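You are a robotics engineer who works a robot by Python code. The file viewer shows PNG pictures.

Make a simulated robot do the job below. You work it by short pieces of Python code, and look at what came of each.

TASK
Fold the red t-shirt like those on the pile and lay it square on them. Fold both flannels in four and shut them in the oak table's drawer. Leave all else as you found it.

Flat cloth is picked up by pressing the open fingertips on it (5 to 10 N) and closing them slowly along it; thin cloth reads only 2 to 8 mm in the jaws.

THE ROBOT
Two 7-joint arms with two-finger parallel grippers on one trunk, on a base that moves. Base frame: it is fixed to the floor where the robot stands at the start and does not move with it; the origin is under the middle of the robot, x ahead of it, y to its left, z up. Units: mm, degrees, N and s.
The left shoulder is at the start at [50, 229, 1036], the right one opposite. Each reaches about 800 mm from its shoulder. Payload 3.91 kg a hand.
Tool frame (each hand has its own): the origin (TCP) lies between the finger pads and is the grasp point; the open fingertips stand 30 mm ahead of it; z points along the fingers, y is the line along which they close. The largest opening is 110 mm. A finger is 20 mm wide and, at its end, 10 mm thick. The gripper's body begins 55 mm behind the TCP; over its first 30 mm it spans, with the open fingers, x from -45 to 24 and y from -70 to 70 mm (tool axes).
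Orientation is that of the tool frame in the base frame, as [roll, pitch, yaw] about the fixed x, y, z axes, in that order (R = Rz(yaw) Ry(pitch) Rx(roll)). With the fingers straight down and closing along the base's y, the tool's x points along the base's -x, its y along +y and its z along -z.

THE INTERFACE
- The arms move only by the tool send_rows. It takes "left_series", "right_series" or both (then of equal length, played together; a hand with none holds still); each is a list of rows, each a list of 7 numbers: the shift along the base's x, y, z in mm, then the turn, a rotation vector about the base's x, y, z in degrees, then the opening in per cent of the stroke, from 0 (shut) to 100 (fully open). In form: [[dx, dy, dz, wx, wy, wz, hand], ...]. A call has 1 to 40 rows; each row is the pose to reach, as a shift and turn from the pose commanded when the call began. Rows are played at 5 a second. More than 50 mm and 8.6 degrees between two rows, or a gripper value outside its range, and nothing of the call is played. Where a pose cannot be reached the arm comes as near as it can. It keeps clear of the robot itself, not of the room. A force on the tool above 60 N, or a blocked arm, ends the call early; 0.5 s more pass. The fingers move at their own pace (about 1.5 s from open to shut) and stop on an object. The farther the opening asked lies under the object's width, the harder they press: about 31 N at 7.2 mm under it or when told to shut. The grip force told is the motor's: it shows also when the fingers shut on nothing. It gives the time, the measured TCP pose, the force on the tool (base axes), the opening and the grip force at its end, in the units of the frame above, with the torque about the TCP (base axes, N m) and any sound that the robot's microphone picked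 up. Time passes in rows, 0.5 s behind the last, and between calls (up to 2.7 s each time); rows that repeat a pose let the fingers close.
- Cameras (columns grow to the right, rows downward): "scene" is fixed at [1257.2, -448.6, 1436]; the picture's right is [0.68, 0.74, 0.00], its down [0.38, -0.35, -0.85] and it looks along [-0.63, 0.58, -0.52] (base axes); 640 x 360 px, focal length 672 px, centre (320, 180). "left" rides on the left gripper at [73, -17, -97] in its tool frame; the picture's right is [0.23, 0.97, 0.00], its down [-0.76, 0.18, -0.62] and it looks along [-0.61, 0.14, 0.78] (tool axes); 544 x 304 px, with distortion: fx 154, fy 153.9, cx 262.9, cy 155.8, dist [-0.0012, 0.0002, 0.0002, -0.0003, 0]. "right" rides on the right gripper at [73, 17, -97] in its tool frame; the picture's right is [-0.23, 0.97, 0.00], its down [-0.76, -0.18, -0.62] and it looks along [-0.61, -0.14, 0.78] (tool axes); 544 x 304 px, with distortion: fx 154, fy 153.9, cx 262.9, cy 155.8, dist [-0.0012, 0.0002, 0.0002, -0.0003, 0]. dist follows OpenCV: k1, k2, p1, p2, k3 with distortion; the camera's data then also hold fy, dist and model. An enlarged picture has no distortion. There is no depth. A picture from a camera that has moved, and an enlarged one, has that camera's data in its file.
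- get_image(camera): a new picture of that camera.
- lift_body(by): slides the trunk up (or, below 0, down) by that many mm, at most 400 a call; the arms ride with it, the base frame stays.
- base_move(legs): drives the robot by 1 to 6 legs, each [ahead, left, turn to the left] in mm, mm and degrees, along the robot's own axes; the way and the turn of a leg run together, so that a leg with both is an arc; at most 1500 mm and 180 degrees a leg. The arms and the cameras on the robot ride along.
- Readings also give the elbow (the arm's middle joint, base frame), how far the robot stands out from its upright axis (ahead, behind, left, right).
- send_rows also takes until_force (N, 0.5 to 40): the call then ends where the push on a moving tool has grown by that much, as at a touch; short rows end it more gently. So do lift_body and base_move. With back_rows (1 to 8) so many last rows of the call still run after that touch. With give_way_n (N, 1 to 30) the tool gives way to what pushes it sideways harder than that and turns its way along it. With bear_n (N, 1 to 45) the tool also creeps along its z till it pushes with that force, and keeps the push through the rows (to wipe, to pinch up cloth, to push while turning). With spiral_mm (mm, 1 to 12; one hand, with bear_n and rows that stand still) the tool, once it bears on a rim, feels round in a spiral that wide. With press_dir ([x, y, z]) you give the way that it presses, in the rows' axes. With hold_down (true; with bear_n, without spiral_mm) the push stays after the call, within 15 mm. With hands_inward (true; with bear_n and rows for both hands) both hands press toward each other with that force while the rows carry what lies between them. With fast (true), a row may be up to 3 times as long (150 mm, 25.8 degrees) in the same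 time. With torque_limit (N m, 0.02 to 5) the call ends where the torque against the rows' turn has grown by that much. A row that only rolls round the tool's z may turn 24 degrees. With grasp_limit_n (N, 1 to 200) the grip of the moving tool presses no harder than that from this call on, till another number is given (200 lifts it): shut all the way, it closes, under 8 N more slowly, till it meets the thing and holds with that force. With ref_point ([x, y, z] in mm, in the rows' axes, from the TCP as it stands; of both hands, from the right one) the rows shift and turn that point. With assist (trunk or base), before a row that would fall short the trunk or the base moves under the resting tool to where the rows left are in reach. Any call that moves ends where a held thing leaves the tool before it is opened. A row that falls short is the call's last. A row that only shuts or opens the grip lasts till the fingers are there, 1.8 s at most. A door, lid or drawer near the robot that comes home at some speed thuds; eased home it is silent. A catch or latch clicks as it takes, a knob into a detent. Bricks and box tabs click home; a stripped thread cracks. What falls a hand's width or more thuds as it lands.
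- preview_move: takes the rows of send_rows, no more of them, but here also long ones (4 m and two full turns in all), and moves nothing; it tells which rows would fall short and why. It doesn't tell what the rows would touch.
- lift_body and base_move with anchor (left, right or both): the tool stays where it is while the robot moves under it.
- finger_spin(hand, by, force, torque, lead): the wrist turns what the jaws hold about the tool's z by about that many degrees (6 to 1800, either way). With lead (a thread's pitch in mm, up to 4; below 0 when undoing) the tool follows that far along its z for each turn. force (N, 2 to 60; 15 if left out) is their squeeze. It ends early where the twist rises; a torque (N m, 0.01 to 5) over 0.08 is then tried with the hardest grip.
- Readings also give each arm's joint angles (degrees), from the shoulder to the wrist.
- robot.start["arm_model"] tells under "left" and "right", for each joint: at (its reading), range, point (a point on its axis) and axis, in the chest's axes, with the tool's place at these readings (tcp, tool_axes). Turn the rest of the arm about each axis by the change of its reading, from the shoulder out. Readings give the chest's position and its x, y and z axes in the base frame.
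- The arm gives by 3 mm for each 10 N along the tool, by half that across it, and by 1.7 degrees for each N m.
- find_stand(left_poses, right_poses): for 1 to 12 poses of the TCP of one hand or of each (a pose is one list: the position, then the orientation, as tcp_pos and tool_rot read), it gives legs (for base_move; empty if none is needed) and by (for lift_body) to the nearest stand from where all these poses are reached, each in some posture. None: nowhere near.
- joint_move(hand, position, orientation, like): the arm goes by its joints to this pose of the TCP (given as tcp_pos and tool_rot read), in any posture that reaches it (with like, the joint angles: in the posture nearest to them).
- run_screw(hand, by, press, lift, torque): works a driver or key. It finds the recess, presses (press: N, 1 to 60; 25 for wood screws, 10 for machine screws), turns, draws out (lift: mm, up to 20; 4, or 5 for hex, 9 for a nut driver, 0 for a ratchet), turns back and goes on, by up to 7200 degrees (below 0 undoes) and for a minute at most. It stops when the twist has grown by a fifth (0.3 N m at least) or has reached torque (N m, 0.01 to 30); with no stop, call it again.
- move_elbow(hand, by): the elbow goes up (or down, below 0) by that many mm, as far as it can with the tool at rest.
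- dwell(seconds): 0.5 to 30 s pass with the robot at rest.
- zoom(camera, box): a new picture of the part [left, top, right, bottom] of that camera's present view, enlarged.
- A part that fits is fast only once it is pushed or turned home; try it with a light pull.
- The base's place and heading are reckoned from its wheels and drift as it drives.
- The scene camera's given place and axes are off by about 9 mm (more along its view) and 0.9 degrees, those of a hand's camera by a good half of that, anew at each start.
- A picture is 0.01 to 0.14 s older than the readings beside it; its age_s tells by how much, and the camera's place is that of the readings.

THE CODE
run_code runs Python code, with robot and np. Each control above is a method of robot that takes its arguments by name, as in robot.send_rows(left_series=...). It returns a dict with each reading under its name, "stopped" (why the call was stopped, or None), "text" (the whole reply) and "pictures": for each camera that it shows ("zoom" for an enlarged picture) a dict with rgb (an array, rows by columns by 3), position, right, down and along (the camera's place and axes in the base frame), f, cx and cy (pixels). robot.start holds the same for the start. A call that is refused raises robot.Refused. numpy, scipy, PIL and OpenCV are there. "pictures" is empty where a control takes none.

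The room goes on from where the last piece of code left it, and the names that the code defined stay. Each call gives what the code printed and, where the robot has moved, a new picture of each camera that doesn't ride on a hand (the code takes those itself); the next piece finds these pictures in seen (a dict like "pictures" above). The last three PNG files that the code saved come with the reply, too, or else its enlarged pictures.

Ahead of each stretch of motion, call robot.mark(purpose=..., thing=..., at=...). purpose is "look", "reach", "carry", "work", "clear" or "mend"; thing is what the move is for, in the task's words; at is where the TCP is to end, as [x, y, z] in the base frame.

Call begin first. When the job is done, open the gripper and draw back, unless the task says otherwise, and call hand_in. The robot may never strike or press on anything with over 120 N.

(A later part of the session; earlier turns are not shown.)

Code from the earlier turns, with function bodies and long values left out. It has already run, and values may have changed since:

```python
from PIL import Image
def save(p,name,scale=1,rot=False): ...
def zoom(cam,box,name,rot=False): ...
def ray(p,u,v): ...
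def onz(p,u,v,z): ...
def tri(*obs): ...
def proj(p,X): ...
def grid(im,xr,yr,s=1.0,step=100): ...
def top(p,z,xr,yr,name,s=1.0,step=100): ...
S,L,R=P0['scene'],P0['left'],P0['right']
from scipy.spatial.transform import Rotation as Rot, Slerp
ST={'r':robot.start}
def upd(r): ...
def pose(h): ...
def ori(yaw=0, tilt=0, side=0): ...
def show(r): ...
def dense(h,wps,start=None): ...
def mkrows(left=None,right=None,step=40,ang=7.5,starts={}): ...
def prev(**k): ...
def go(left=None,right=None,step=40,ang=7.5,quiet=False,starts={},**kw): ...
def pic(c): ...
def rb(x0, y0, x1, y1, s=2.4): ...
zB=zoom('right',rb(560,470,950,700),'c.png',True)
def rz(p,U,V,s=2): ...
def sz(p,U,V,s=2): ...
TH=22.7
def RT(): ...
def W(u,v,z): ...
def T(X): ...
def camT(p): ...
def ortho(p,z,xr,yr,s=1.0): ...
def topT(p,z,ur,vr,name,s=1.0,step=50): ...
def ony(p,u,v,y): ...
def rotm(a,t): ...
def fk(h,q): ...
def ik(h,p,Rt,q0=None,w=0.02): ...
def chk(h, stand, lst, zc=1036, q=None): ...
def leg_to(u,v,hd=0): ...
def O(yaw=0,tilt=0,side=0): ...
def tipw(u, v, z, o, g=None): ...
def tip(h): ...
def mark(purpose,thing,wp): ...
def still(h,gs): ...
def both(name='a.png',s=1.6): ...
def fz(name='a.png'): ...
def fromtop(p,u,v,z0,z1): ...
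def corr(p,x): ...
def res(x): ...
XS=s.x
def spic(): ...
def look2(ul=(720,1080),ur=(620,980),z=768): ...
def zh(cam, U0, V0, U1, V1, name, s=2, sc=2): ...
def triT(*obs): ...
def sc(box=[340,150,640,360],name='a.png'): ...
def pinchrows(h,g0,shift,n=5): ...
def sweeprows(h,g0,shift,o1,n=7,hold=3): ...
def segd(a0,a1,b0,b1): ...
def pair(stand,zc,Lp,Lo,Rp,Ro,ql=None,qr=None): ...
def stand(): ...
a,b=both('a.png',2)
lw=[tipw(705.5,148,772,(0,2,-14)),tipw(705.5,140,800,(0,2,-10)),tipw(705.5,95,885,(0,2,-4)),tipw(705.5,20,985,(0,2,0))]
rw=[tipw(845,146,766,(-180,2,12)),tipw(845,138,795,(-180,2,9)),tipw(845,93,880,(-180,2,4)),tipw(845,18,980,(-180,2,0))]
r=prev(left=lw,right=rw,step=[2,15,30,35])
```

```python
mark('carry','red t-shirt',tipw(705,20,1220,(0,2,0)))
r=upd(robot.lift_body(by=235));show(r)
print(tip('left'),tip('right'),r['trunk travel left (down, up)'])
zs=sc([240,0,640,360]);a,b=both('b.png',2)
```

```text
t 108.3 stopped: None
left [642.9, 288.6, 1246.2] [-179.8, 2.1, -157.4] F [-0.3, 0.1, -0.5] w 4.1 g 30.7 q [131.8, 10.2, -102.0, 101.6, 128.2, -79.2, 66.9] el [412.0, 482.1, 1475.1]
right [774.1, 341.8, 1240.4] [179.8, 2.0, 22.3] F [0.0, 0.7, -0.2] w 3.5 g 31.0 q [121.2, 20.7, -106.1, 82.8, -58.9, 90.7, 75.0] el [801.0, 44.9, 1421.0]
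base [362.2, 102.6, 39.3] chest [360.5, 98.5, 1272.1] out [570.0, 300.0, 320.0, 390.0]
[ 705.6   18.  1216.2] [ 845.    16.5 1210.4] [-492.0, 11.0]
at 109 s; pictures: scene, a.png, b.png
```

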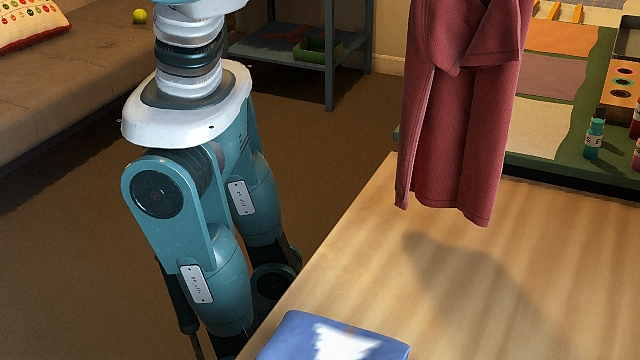

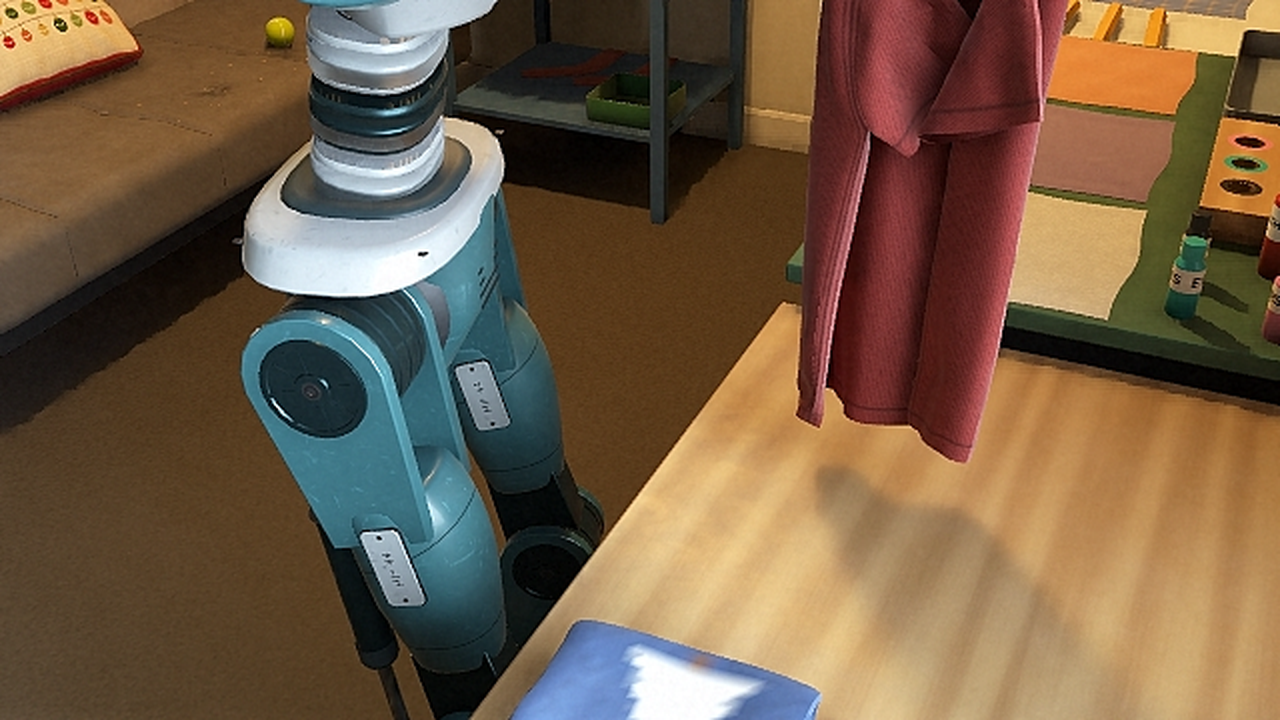

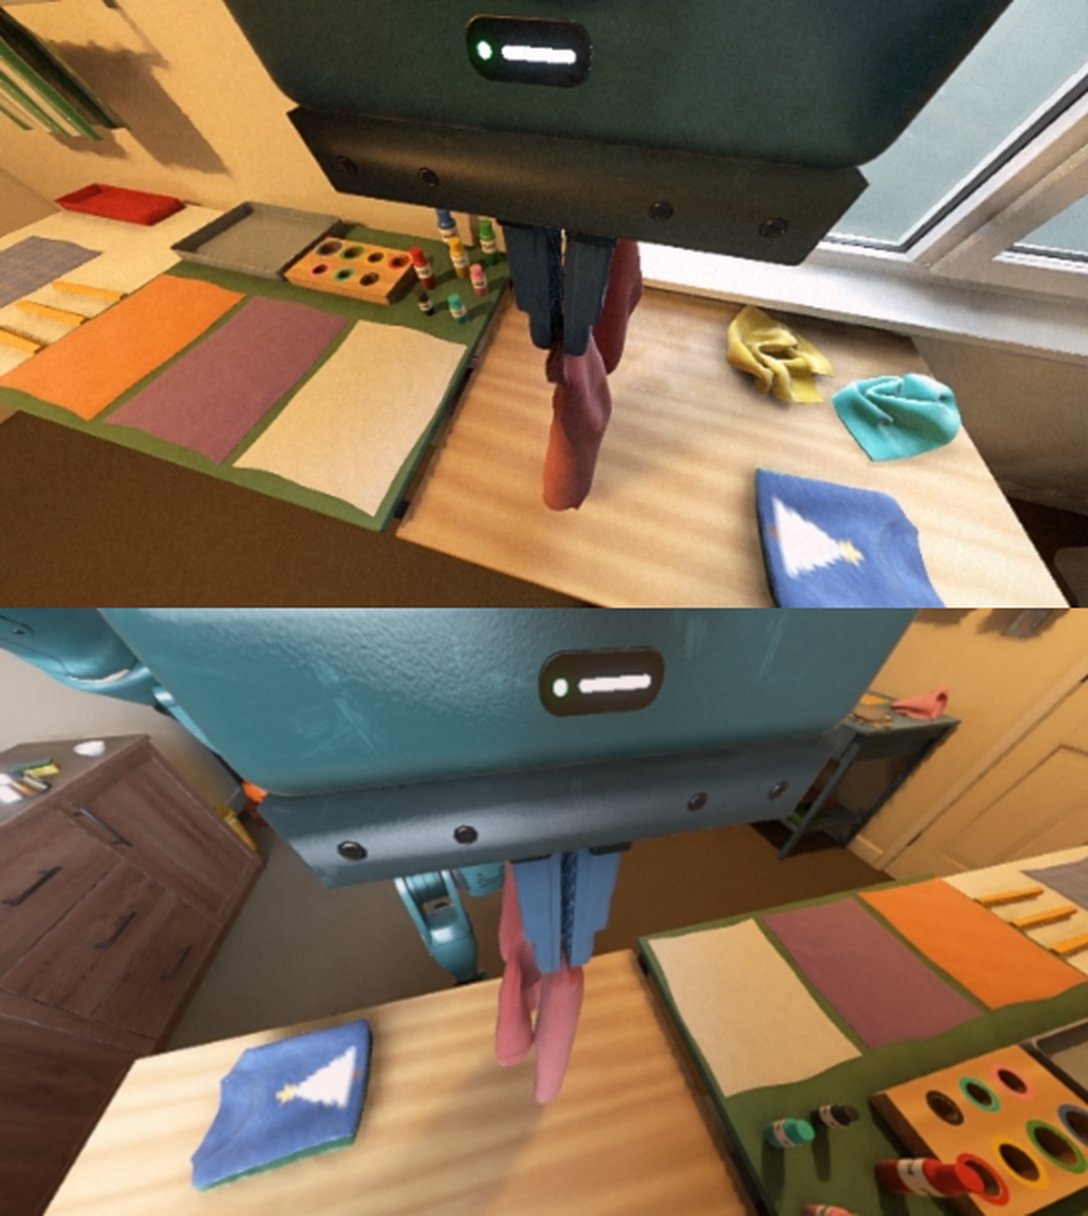

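```python
zs=sc([330,0,600,150],'a.png');zs2=sc([350,110,580,240],'b.png')
za=zh('left',440,230,740,530,'c.png');zb=zh('right',400,230,700,530,'c.png')
Image.fromarray(np.vstack([za['rgb'][::-1,::-1],zb['rgb'][::-1,::-1]])).resize((1088,1228),Image.LANCZOS).save('c.png')
```

```text
at 112 s; pictures: a.png, b.png, c.png
```

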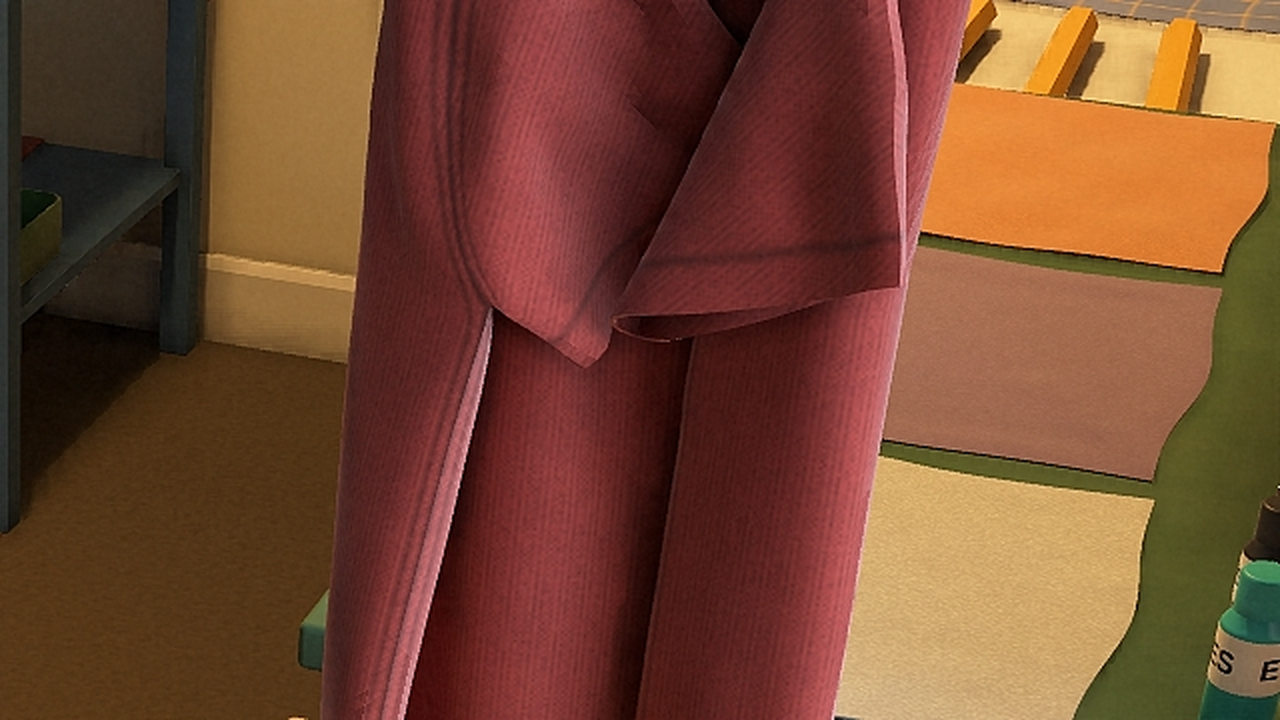

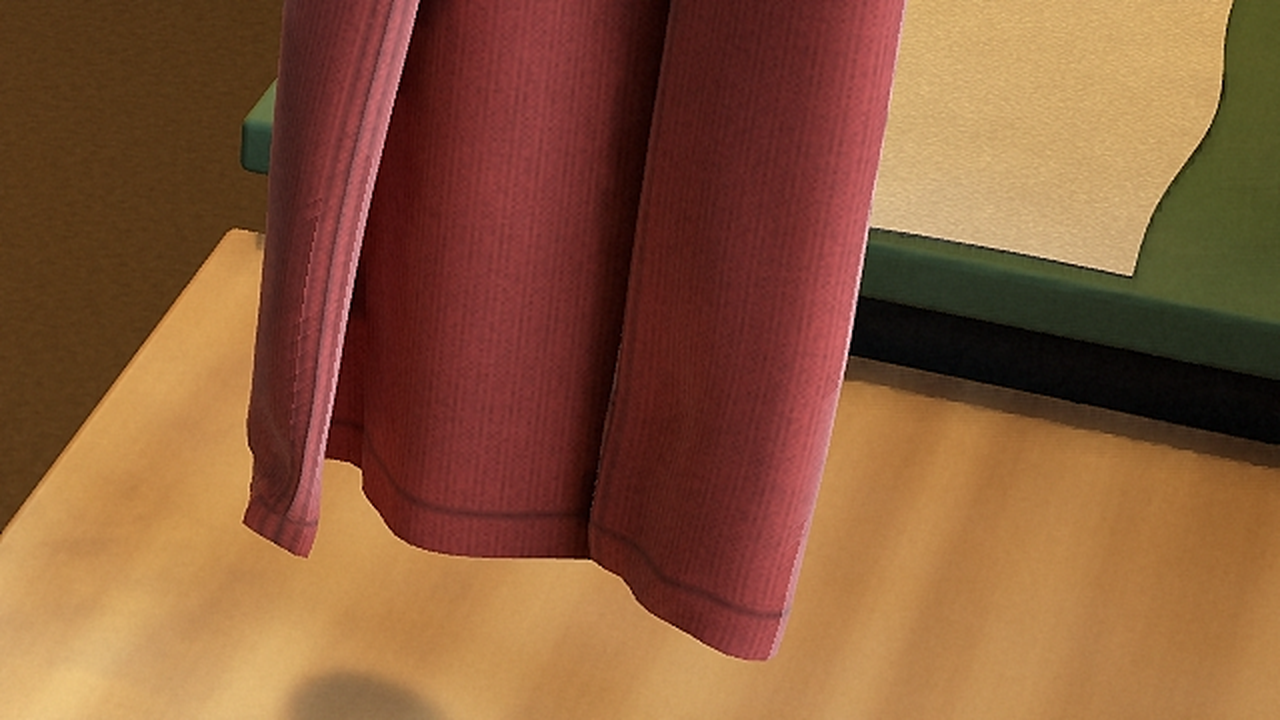

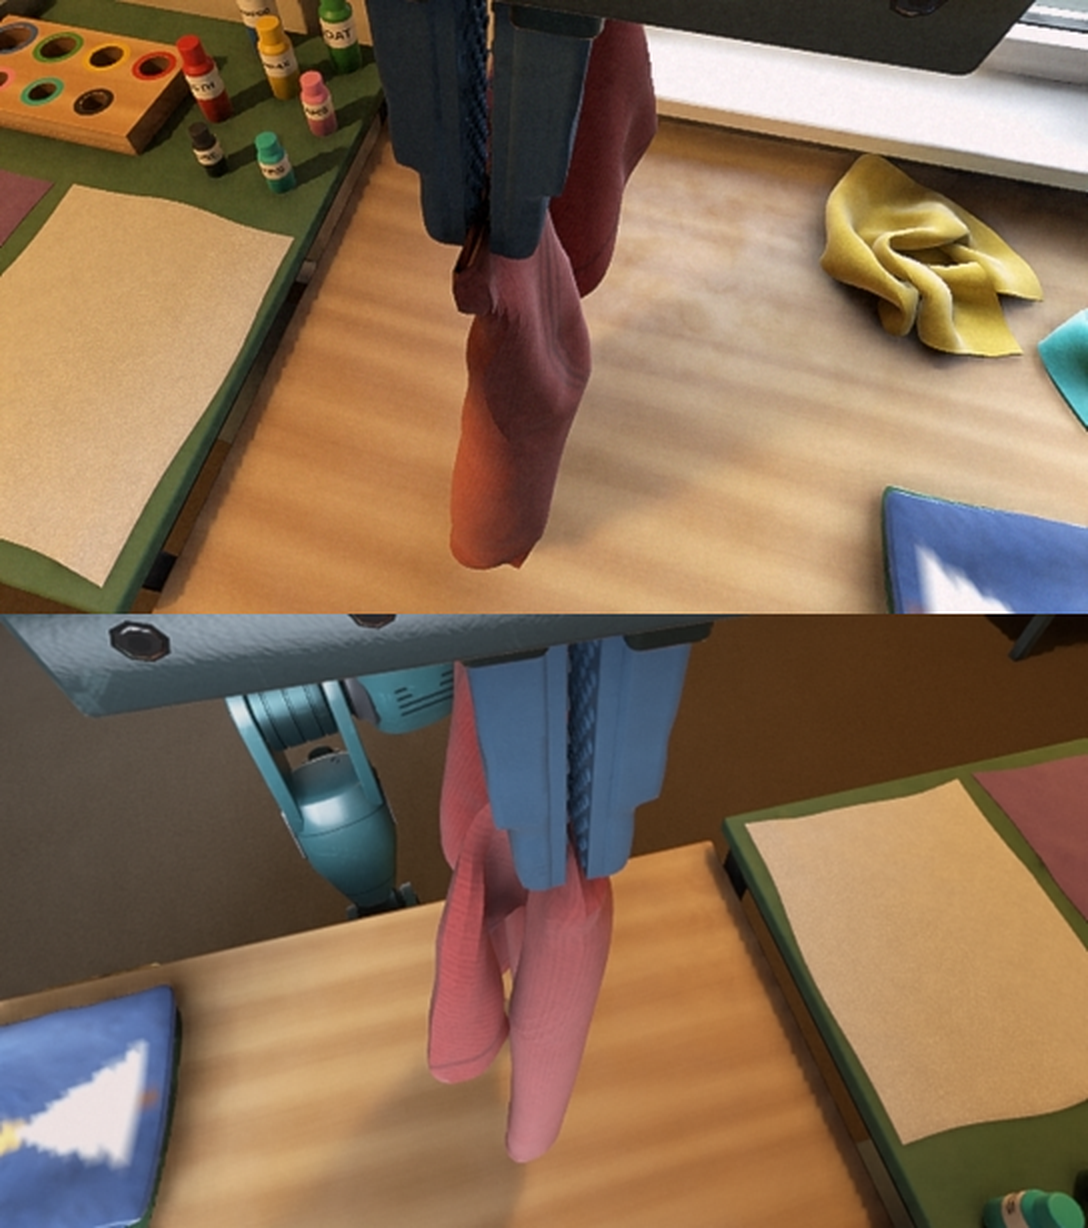

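```python
for st in((362,-410,-5),(362,-400,-12)):
    print(st);ql=qr=None
    for v,z,t in((-495,1216,0),(-400,1110,-5),(-290,1000,0),(-390,925,20),(-452,822,38),(-490,808,12)):
        ql,qr=pair(st,1272,(670,v,z),(0,2,t),(809,v,z-5),(-180,2,-t),ql,qr)
```

```text
(362, -410, -5)
L [ 137.    4. -104.  101.  134.  -76.   90.] 0/0.0 R [ 120.   18. -102.   85.  -60.   92.   59.] 0/0.0 clear [154. 127. 128.]
L [ 132.   21. -117.  127.  116.  -57.   96.] 0/0.0 R [ 111.   -1. -108.   77.  -66.   84.   67.] 0/0.0 clear [154. 138. 138.]
L [ 124.   31. -138.  138.   88.  -51.  101.] 0/0.0 R [  96.  -19. -112.   57.  -70.   74.   67.] 0/0.0 clear [154. 139. 139.]
L [ 106.   -6. -131.  109.  100.  -65.  109.] 0/0.0 R [  87.   11. -114.   83.  -77.   48.   61.] 0/0.0 clear [151. 139. 139.]
L [  67.  -20. -122.   63.   82.  -98.   98.] 0/0.0 R [  63.   25. -102.   74.  -68.   39.   25.] 0/0.0 clear [151. 120. 120.]
L [  69.   -8. -116.   82.   72.  -77.  103.] 0/0.0 R [  75.   17. -117.   76.  -88.   48.   53.] 0/0.0 clear [153. 134. 134.]
(362, -400, -12)
L [ 139.    9. -107.  105.  134.  -75.   94.] 0/0.0 R [ 118.   10. -101.   78.  -60.   92.   53.] 0/0.0 clear [154. 118. 119.]
L [ 135.   25. -120.  131.  115.  -56.  101.] 0/0.0 R [ 110.   -8. -106.   70.  -65.   85.   61.] 0/0.0 clear [154. 131. 131.]
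L [ 127.   35. -143.  141.   86.  -50.  106.] 5/0.6 R [ 81. -20. -90.  57. -97.  87.  65.] 14/1.7 clear [140. 129. 129.]
L [ 107.   -2. -133.  112.  100.  -63.  114.] 0/0.0 R [ 69.   6. -87.  76. -98.  69.  56.] 0/0.0 clear [148. 125. 125.]
L [  76.  -20. -133.   68.   99.  -87.  102.] 0/0.0 R [ 51.  16. -79.  66. -87.  56.  23.] 0/0.0 clear [150.  93.  93.]
L [  80.   -9. -128.   86.   84.  -65.  111.] 0/0.0 R [  59.   12.  -90.   68. -106.   66.   44.] 0/0.0 clear [150. 111. 111.]
at 112 s; pictures: none, as the robot has not moved
```

```python
def onv(p,u,v,vv):
    q=camT(p);o,d=ray(q,u,v);return o+d*(vv-o[1])/d[1]
for vv in(25,0,-25): print(onv(*sz(zs2,770,658),vv).round(),onv(*sz(zs2,305,557),vv).round())
lg=leg_to(362,-415,-3);print(lg)
mark('carry','red t-shirt',tipw(696,-462,1216,(0,2,0)))
r=upd(robot.base_move(legs=[lg]));show(r)
print(stand(),tip('left'),tip('right'))
a,b=both('b.png',2)
```

```text
[842.  25. 780.] [701.  25. 777.]
[846.   0. 797.] [708.   0. 795.]
[849. -25. 815.] [716. -25. 812.]
[-55.720916249280236, -367.67573637540227, -19.599999999999998]
t 119.7 stopped: stopped in leg 1: the robot was blocked (trunk on something outside, right, 0.69 m up); the commanded pose is now the measured one
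left [715.5, 147.4, 1247.1] [-179.9, 2.0, -164.1] F [-0.1, 0.2, -0.7] w 4.1 g 31.1 q [131.9, 10.3, -101.9, 101.5, 128.4, -79.4, 66.8] el [507.9, 367.0, 1475.0]
right [852.6, 184.4, 1241.3] [179.9, 2.0, 15.6] F [0.0, -0.1, -0.8] w 3.5 g 31.6 q [121.2, 20.7, -106.1, 82.7, -58.8, 90.8, 74.9] el [844.0, -113.1, 1421.0]
base [408.9, -4.6, 32.5] chest [413.0, -8.8, 1271.7] out [570.0, 300.0, 320.0, 390.0]
  > the trunk leant on something, up to 30 N
  > stops so far: 1
  > stopped in leg 1: the robot was blocked (trunk on something outside, right, 0.69 m up); the commanded pose is now the measured one
(np.float64(375.5), np.float64(-162.0), 9.8) [ 718.  -140.3 1217.1] [ 856.7 -158.8 1211.3]
at 120 s; pictures: scene, b.png
```

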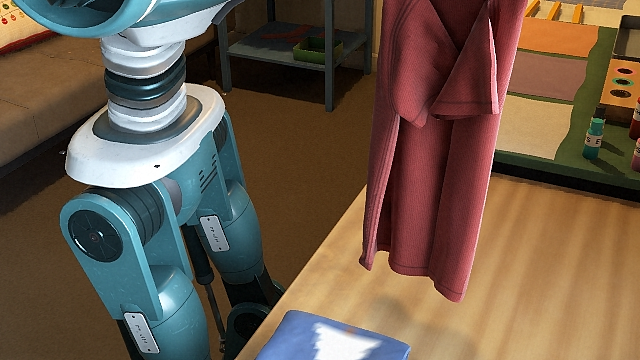

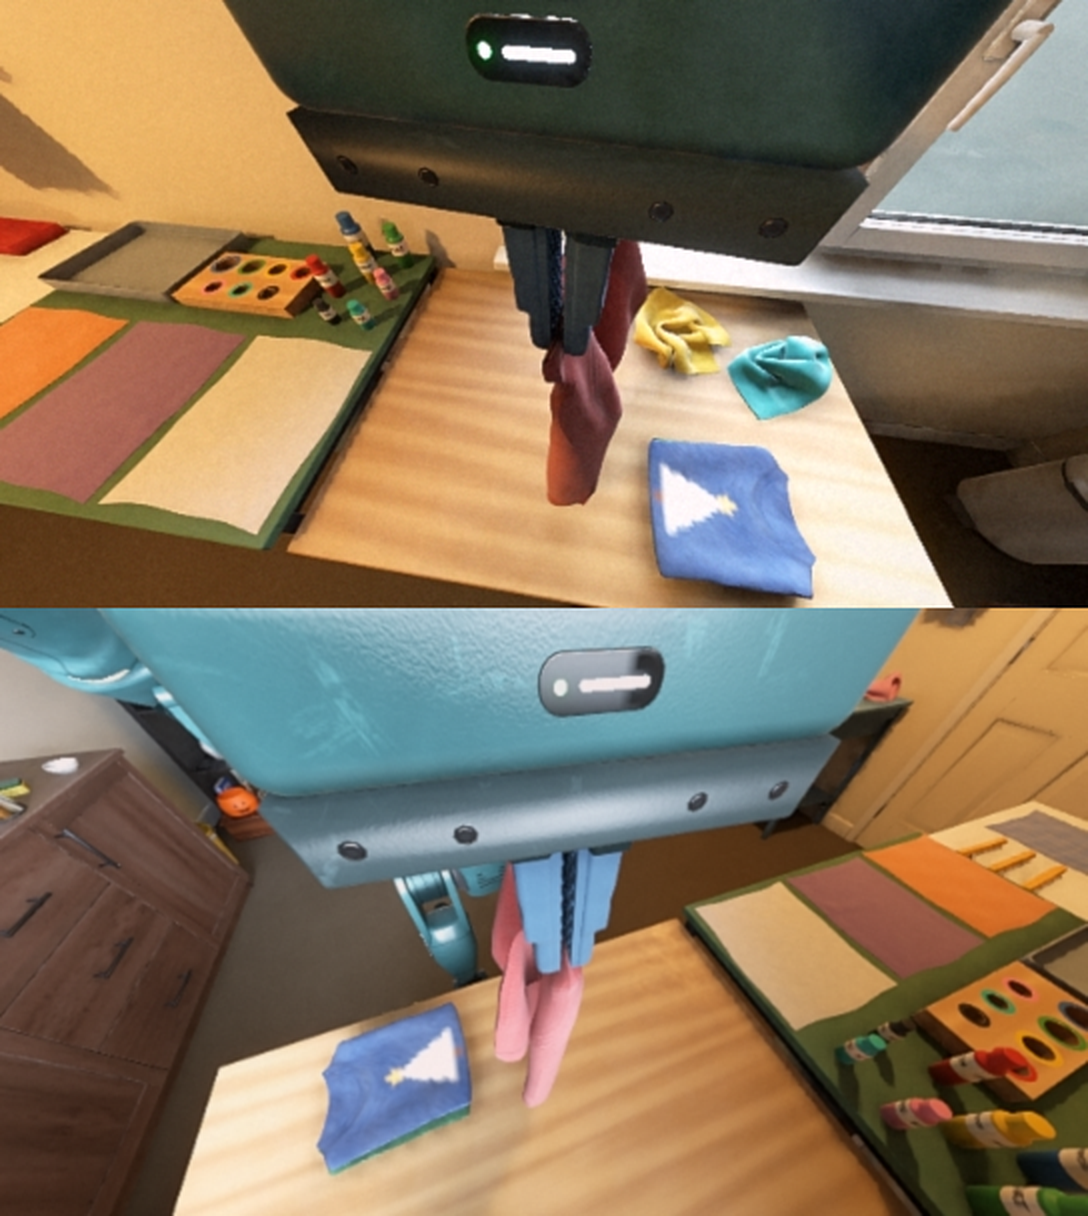

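```python
zs=sc([330,200,560,330],'a.png')
za=zh('left',480,420,760,580,'b.png');zb=zh('right',380,340,680,520,'c.png')
```

```text
at 123 s; pictures: a.png, b.png, c.png
```

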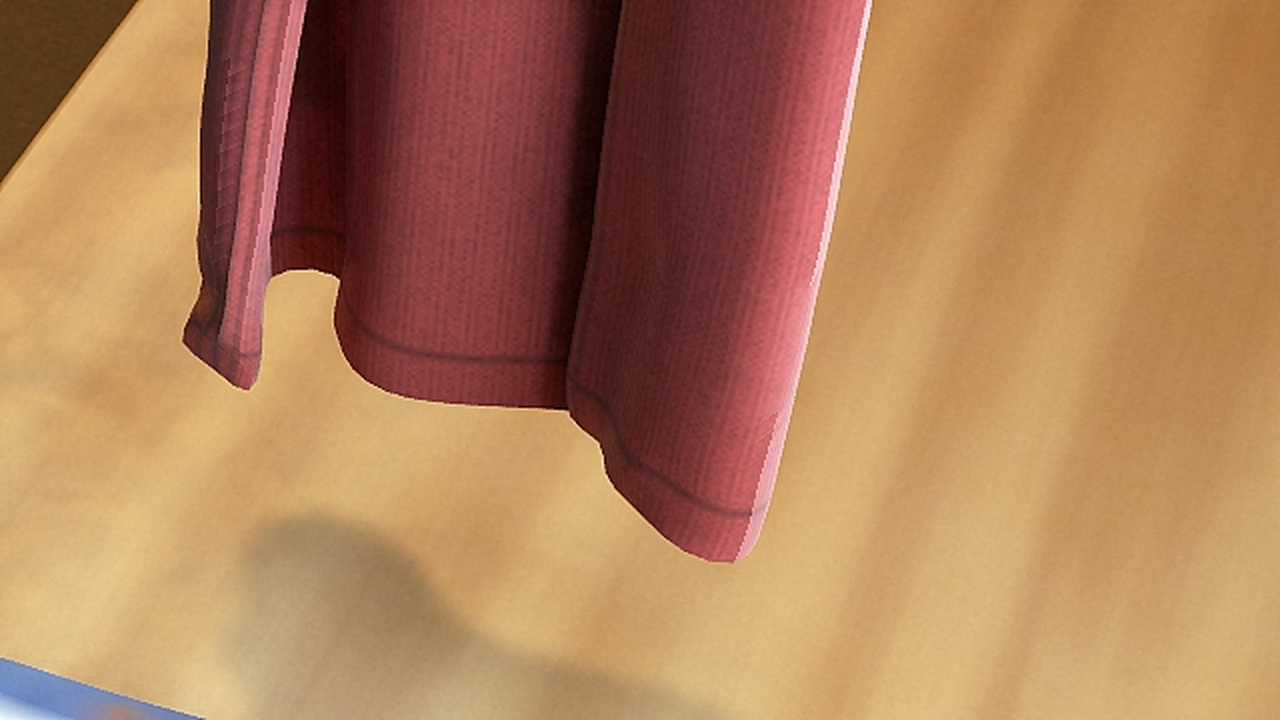

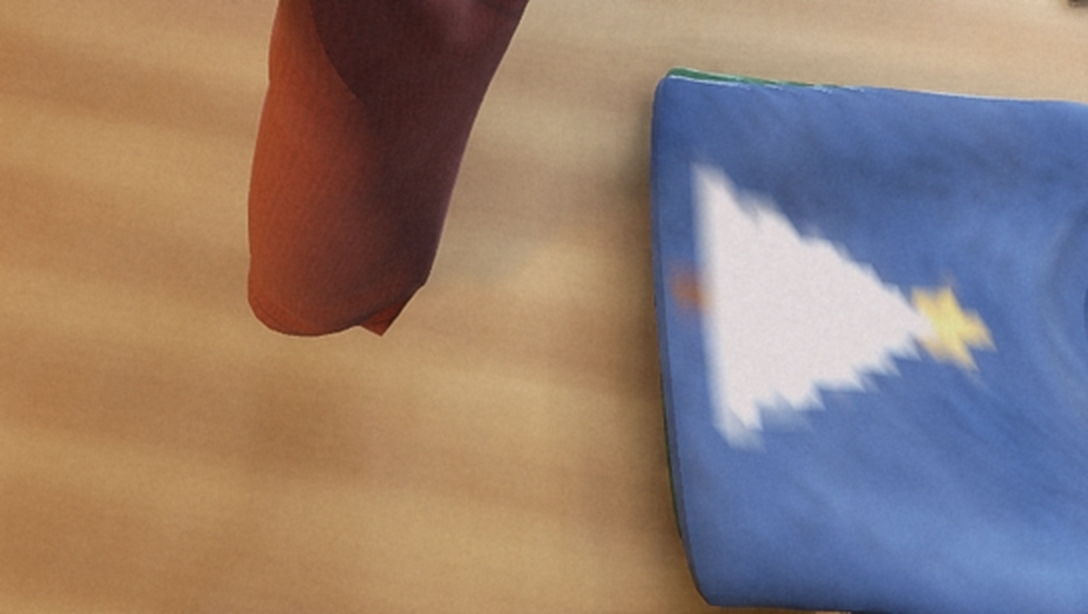

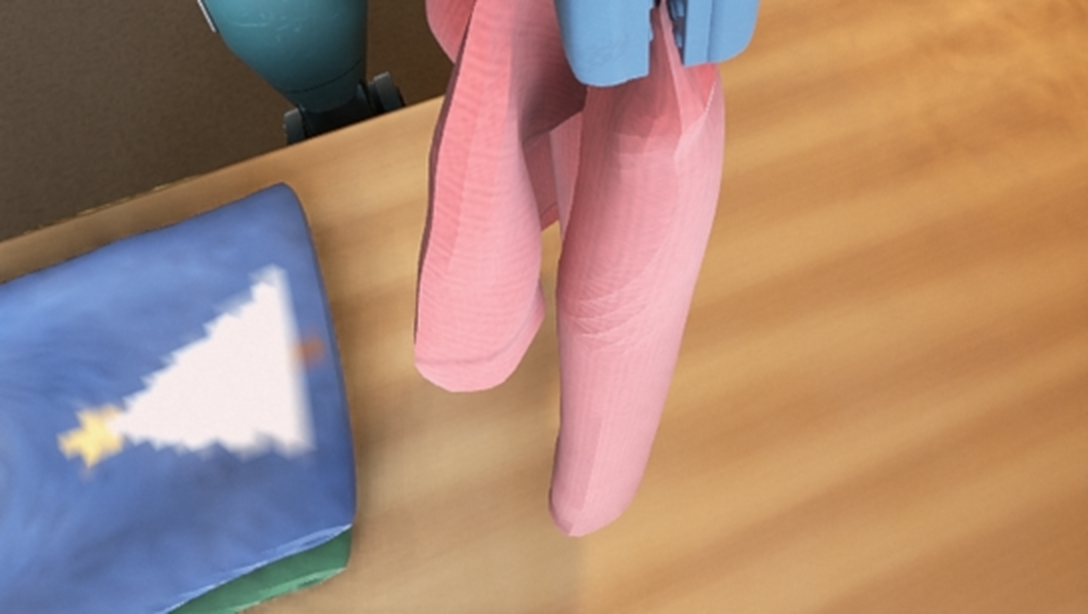

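```python
print('far hem',triT(sz(zs,745,558),rz(zb,578,535)),'near hem',triT(sz(zs,185,342),rz(za,381,335)))
print('sleeve tip',triT(rz(zb,416,365),(corr(pic('scene'),XS),498,113)))
print('trunk',triT(rz(za,688,291),rz(zb,311,350)),'star',triT(rz(za,950,327),rz(zb,95,436)))
```

```text
far hem (array([ 857., -196.,  813.]), [0.3, 0.3]) near hem (array([ 701., -167.,  808.]), [0.6, 0.6])
sleeve tip (array([ 864., -212., 1099.]), [6.1, 6.1])
trunk (array([ 732., -295.,  778.]), [3.2, 3.2]) star (array([ 732., -400.,  772.]), [2.3, 2.3])
at 123 s; pictures: none, as the robot has not moved
```

```python
def shift(h,d,g=None):
    p,q=pose(h);return (p+RT().apply(d),q,g)
mark('mend','red t-shirt',shift('left',[0,0,28]))
go(left=[shift('left',[0,0,28])],right=[shift('right',[0,0,30])],step=15,quiet=True)
def legs_to(targets):
    x,y,h=ST['r']['robot x, y, heading'];out=[]
    for u,v,hd in targets:
        tgt=W(u,v,0)[:2]
        d=Rot.from_euler('z',-h,degrees=True).apply([tgt[0]-x,tgt[1]-y,0])[:2];th=np.radians(TH+hd-h)
        V=np.eye(2) if abs(th)<1e-4 else np.array([[np.sin(th),-(1-np.cos(th))],[1-np.cos(th),np.sin(th)]])/th
        a=np.linalg.solve(V,d);out.append([float(a[0]),float(a[1]),float(np.degrees(th))]);x,y,h=tgt[0],tgt[1],TH+hd
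    return out
lg=legs_to([(322,-165,5),(328,-415,-3)]);print(lg)
mark('carry','red t-shirt',tipw(662,-462,1245,(0,2,0)))
r=upd(robot.base_move(legs=lg));show(r)
print(stand(),tip('left'),tip('right'))
a,b=both('b.png',2)
Image.fromarray(np.hstack([topT(a,790,(560,900),(-600,-220),'c.png',1.7,20),topT(b,790,(560,900),(-600,-220),'c.png',1.7,20)])).save('c.png')
```

```text
[[-53.35207507814395, 4.037208718362805, -4.800000000000001], [1.637314249384542, -250.26988620306076, -8.0]]
t 127.3 stopped: None
left [799.4, -177.3, 1274.8] [-180.0, 2.0, -177.3] F [0.2, -0.3, -0.6] w 4.1 g 30.9 q [133.3, 10.4, -99.6, 98.5, 130.3, -83.4, 65.5] el [641.1, 83.0, 1481.1]
right [941.4, -172.5, 1271.0] [179.9, 2.1, 2.5] F [0.3, -0.2, -0.4] w 3.5 g 31.1 q [123.3, 19.8, -104.5, 79.4, -57.2, 94.5, 73.7] el [859.0, -457.0, 1431.2]
base [473.7, -262.9, 19.5] chest [469.6, -260.6, 1271.6] out [570.0, 300.0, 310.0, 390.0]
  > stops so far: 1
(np.float64(335.6), np.float64(-425.3), -3.2) [ 670.  -472.4 1244.8] [ 800.9 -522.1 1241. ]
at 128 s; pictures: scene, b.png, c.png
```

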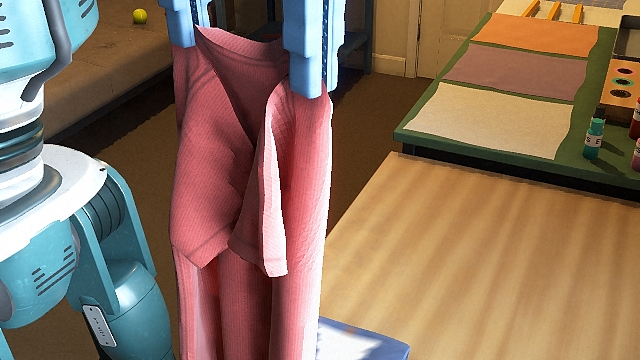

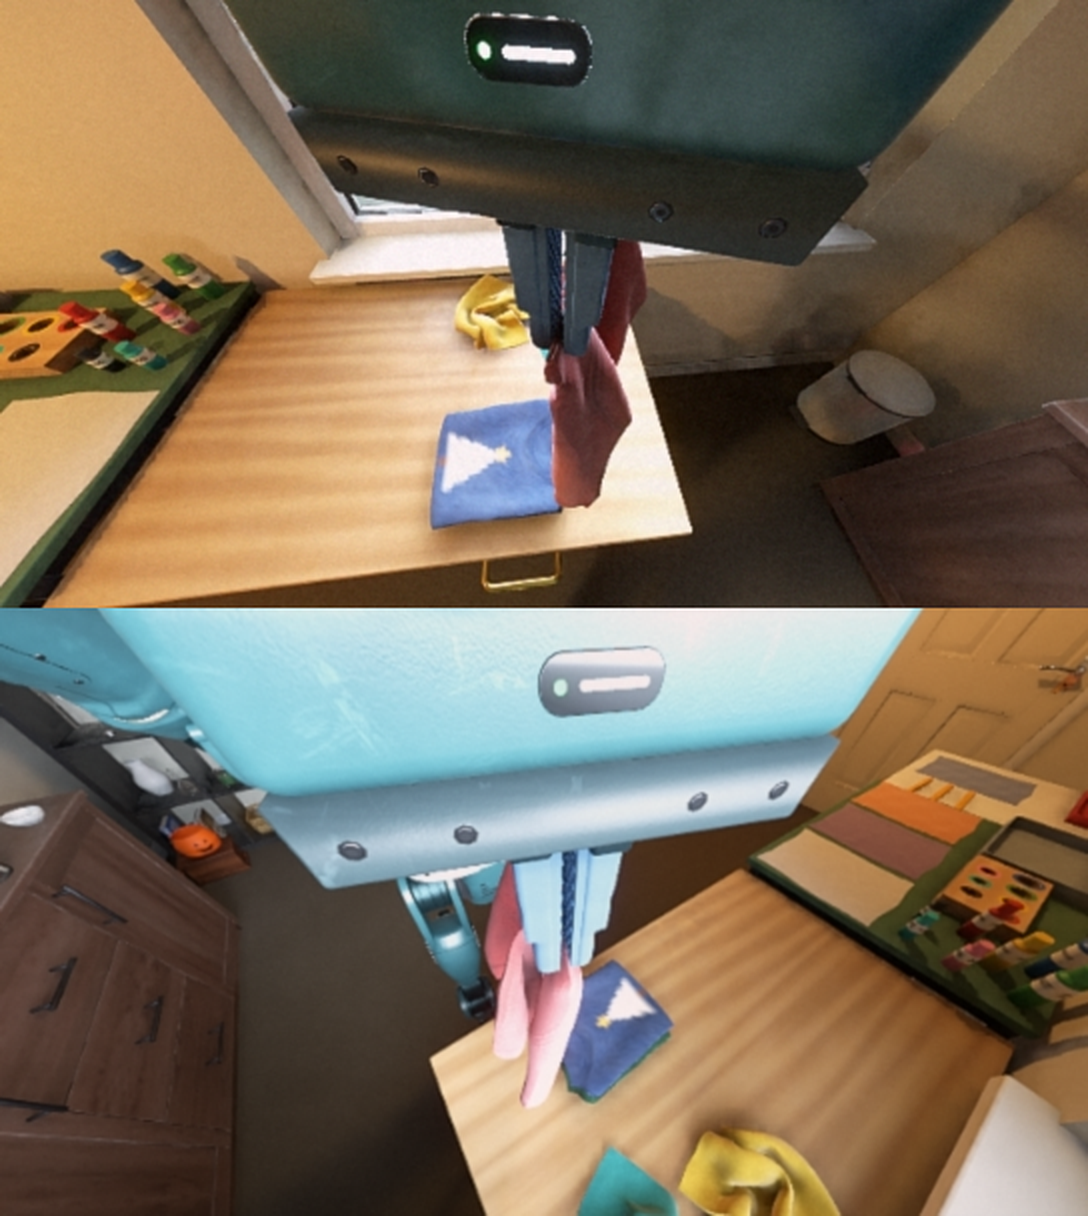

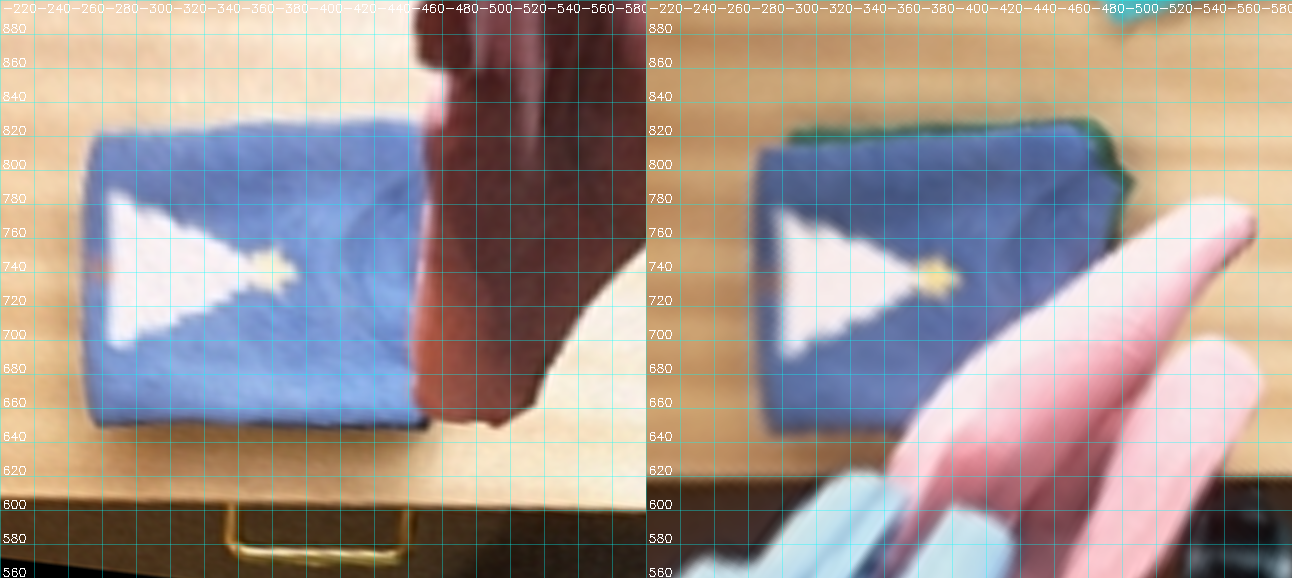

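```python
lw=[tipw(670,-488,1215,(0,2,0)),tipw(670,-478,1190,(0,2,-2)),tipw(670,-450,1160,(0,2,-4)),tipw(670,-400,1115,(0,2,-5))]
rw=[tipw(809,-488,1210,(-180,2,0)),tipw(809,-478,1185,(-180,2,2)),tipw(809,-450,1155,(-180,2,4)),tipw(809,-400,1110,(-180,2,5))]
r=prev(left=lw,right=rw,step=[15,12,15,20],ang=4)
if 'every row' in r['text']:
    mark('carry','red t-shirt',lw[-1])
    go(left=lw,right=rw,step=[15,12,15,20],ang=4)
    za=zh('left',400,340,800,600,'a.png');zb=zh('right',360,300,780,600,'b.png')
    Image.fromarray(np.hstack([topT(za,792,(560,900),(-600,-220),'c.png',1.7,20),topT(zb,792,(560,900),(-600,-220),'c.png',1.7,20)])).save('c.png')
```

```text
16 rows: every row is in reach
t 134.0 stopped: None
left [769.7, -107.0, 1144.5] [-175.3, 2.1, -157.2] F [0.0, 0.0, -0.1] w 4.1 g 31.1 q [129.5, 22.6, -116.8, 122.0, 116.2, -60.3, 88.5] el [624.0, 147.0, 1452.1]
right [900.1, -52.1, 1139.3] [175.0, 2.0, 22.6] F [-0.2, 0.0, -0.1] w 3.5 g 31.2 q [108.9, -2.4, -107.1, 68.5, -66.2, 86.6, 63.0] el [859.0, -329.9, 1366.0]
base [473.5, -262.4, 19.5] chest [469.1, -259.3, 1271.6] out [580.0, 300.0, 400.0, 300.0]
  > left joints allow a turn about the tool's z of: [270.0, -120.0]
  > right joints allow a turn about the tool's z of: [130.0, -230.0]
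  > stops so far: 1
at 135 s; pictures: scene, a.png, b.png, c.png
```

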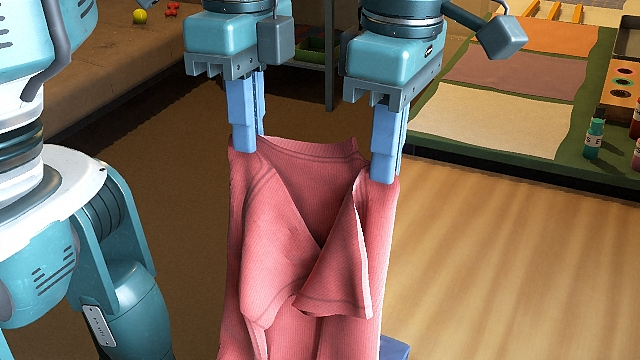

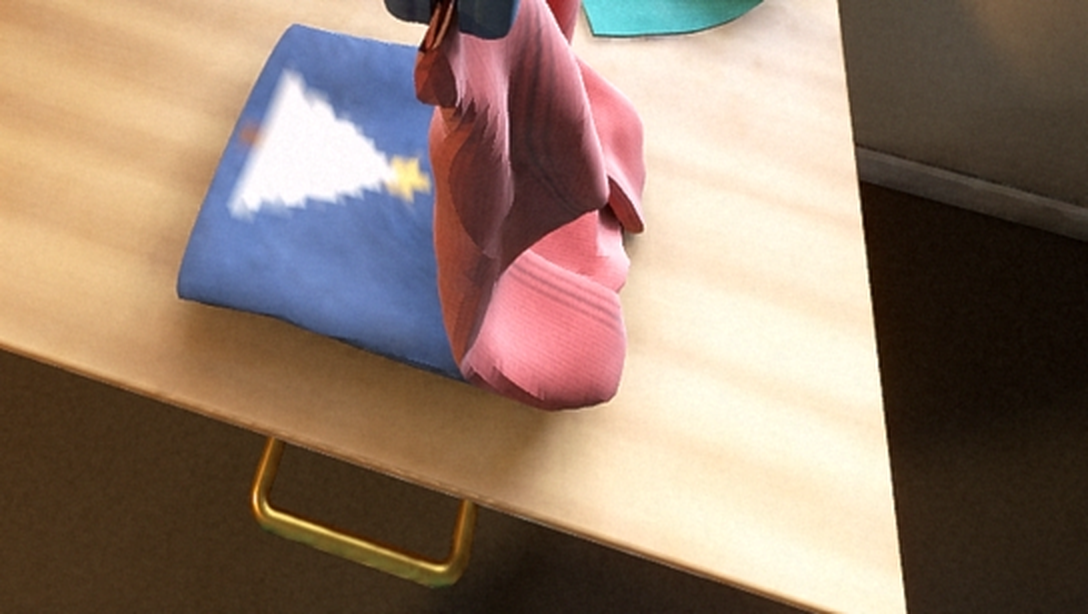

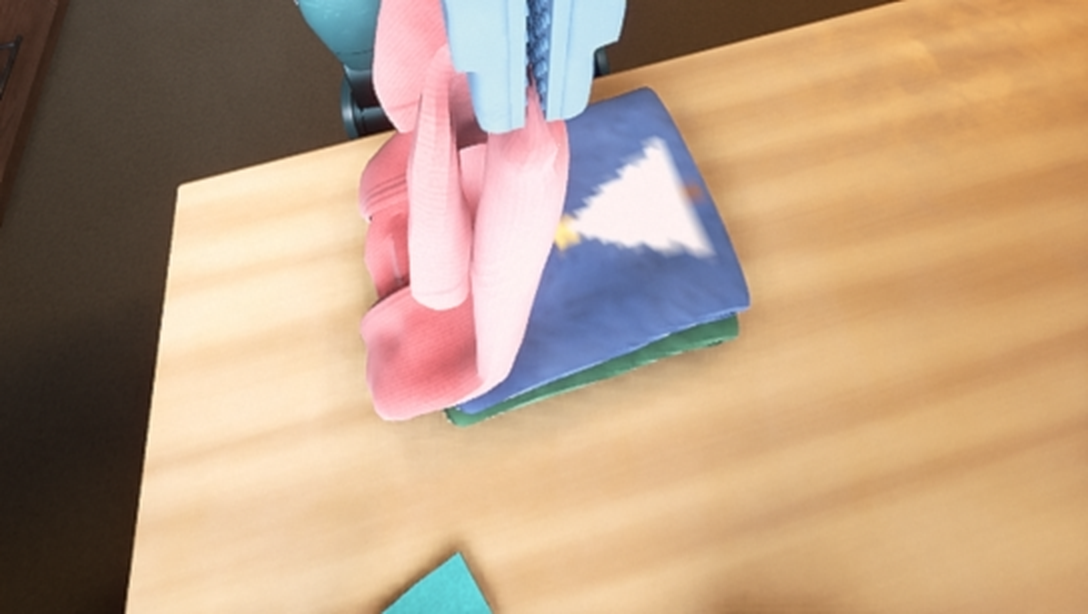

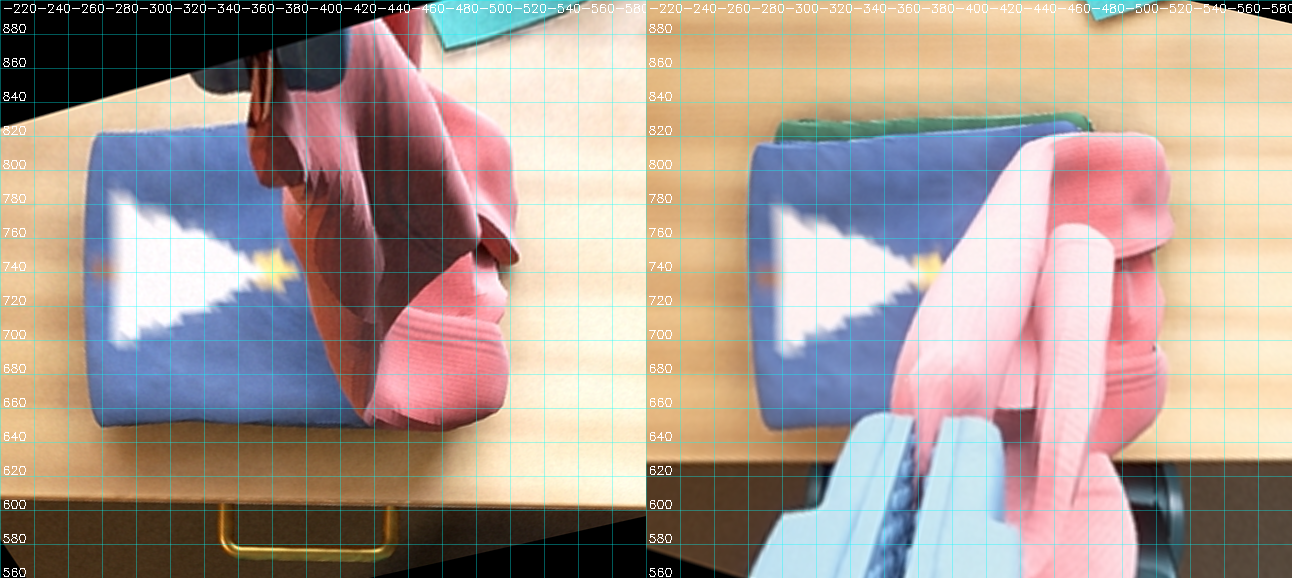

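```python
lw=[tipw(669,-335,1122,(0,2,-8))];rw=[tipw(808,-335,1117,(-180,2,8))]
r=prev(left=lw,right=rw,step=15,ang=4)
def lookpile(z=792):
    za=zh('left',400,340,800,600,'a.png');zb=zh('right',360,300,780,600,'b.png')
    Image.fromarray(np.hstack([topT(za,z,(560,900),(-600,-220),'c.png',1.7,20),topT(zb,z,(560,900),(-600,-220),'c.png',1.7,20)])).save('c.png');return za,zb
if 'every row' in r['text']:
    go(left=lw,right=rw,step=15,ang=4)
    za,zb=lookpile()
```

```text
5 rows: every row is in reach
t 137.1 stopped: None
left [744.5, -47.5, 1151.6] [-171.9, 1.9, -157.4] F [0.3, 0.2, -0.3] w 4.1 g 31.2 q [132.7, 38.5, -120.6, 129.5, 114.8, -61.4, 80.7] el [562.1, 207.0, 1435.7]
right [874.2, 5.9, 1147.2] [172.2, 1.9, 22.6] F [0.1, 0.1, -0.4] w 3.5 g 30.9 q [107.8, -16.8, -106.6, 51.3, -65.2, 92.3, 61.1] el [820.1, -264.0, 1354.9]
base [473.6, -262.5, 19.5] chest [469.3, -259.6, 1271.3] out [570.0, 300.0, 480.0, 300.0]
  > left joints allow a turn about the tool's z of: [260.0, -110.0]
  > right joints allow a turn about the tool's z of: [110.0, -230.0]
  > stops so far: 1
at 138 s; pictures: scene, a.png, b.png, c.png
```

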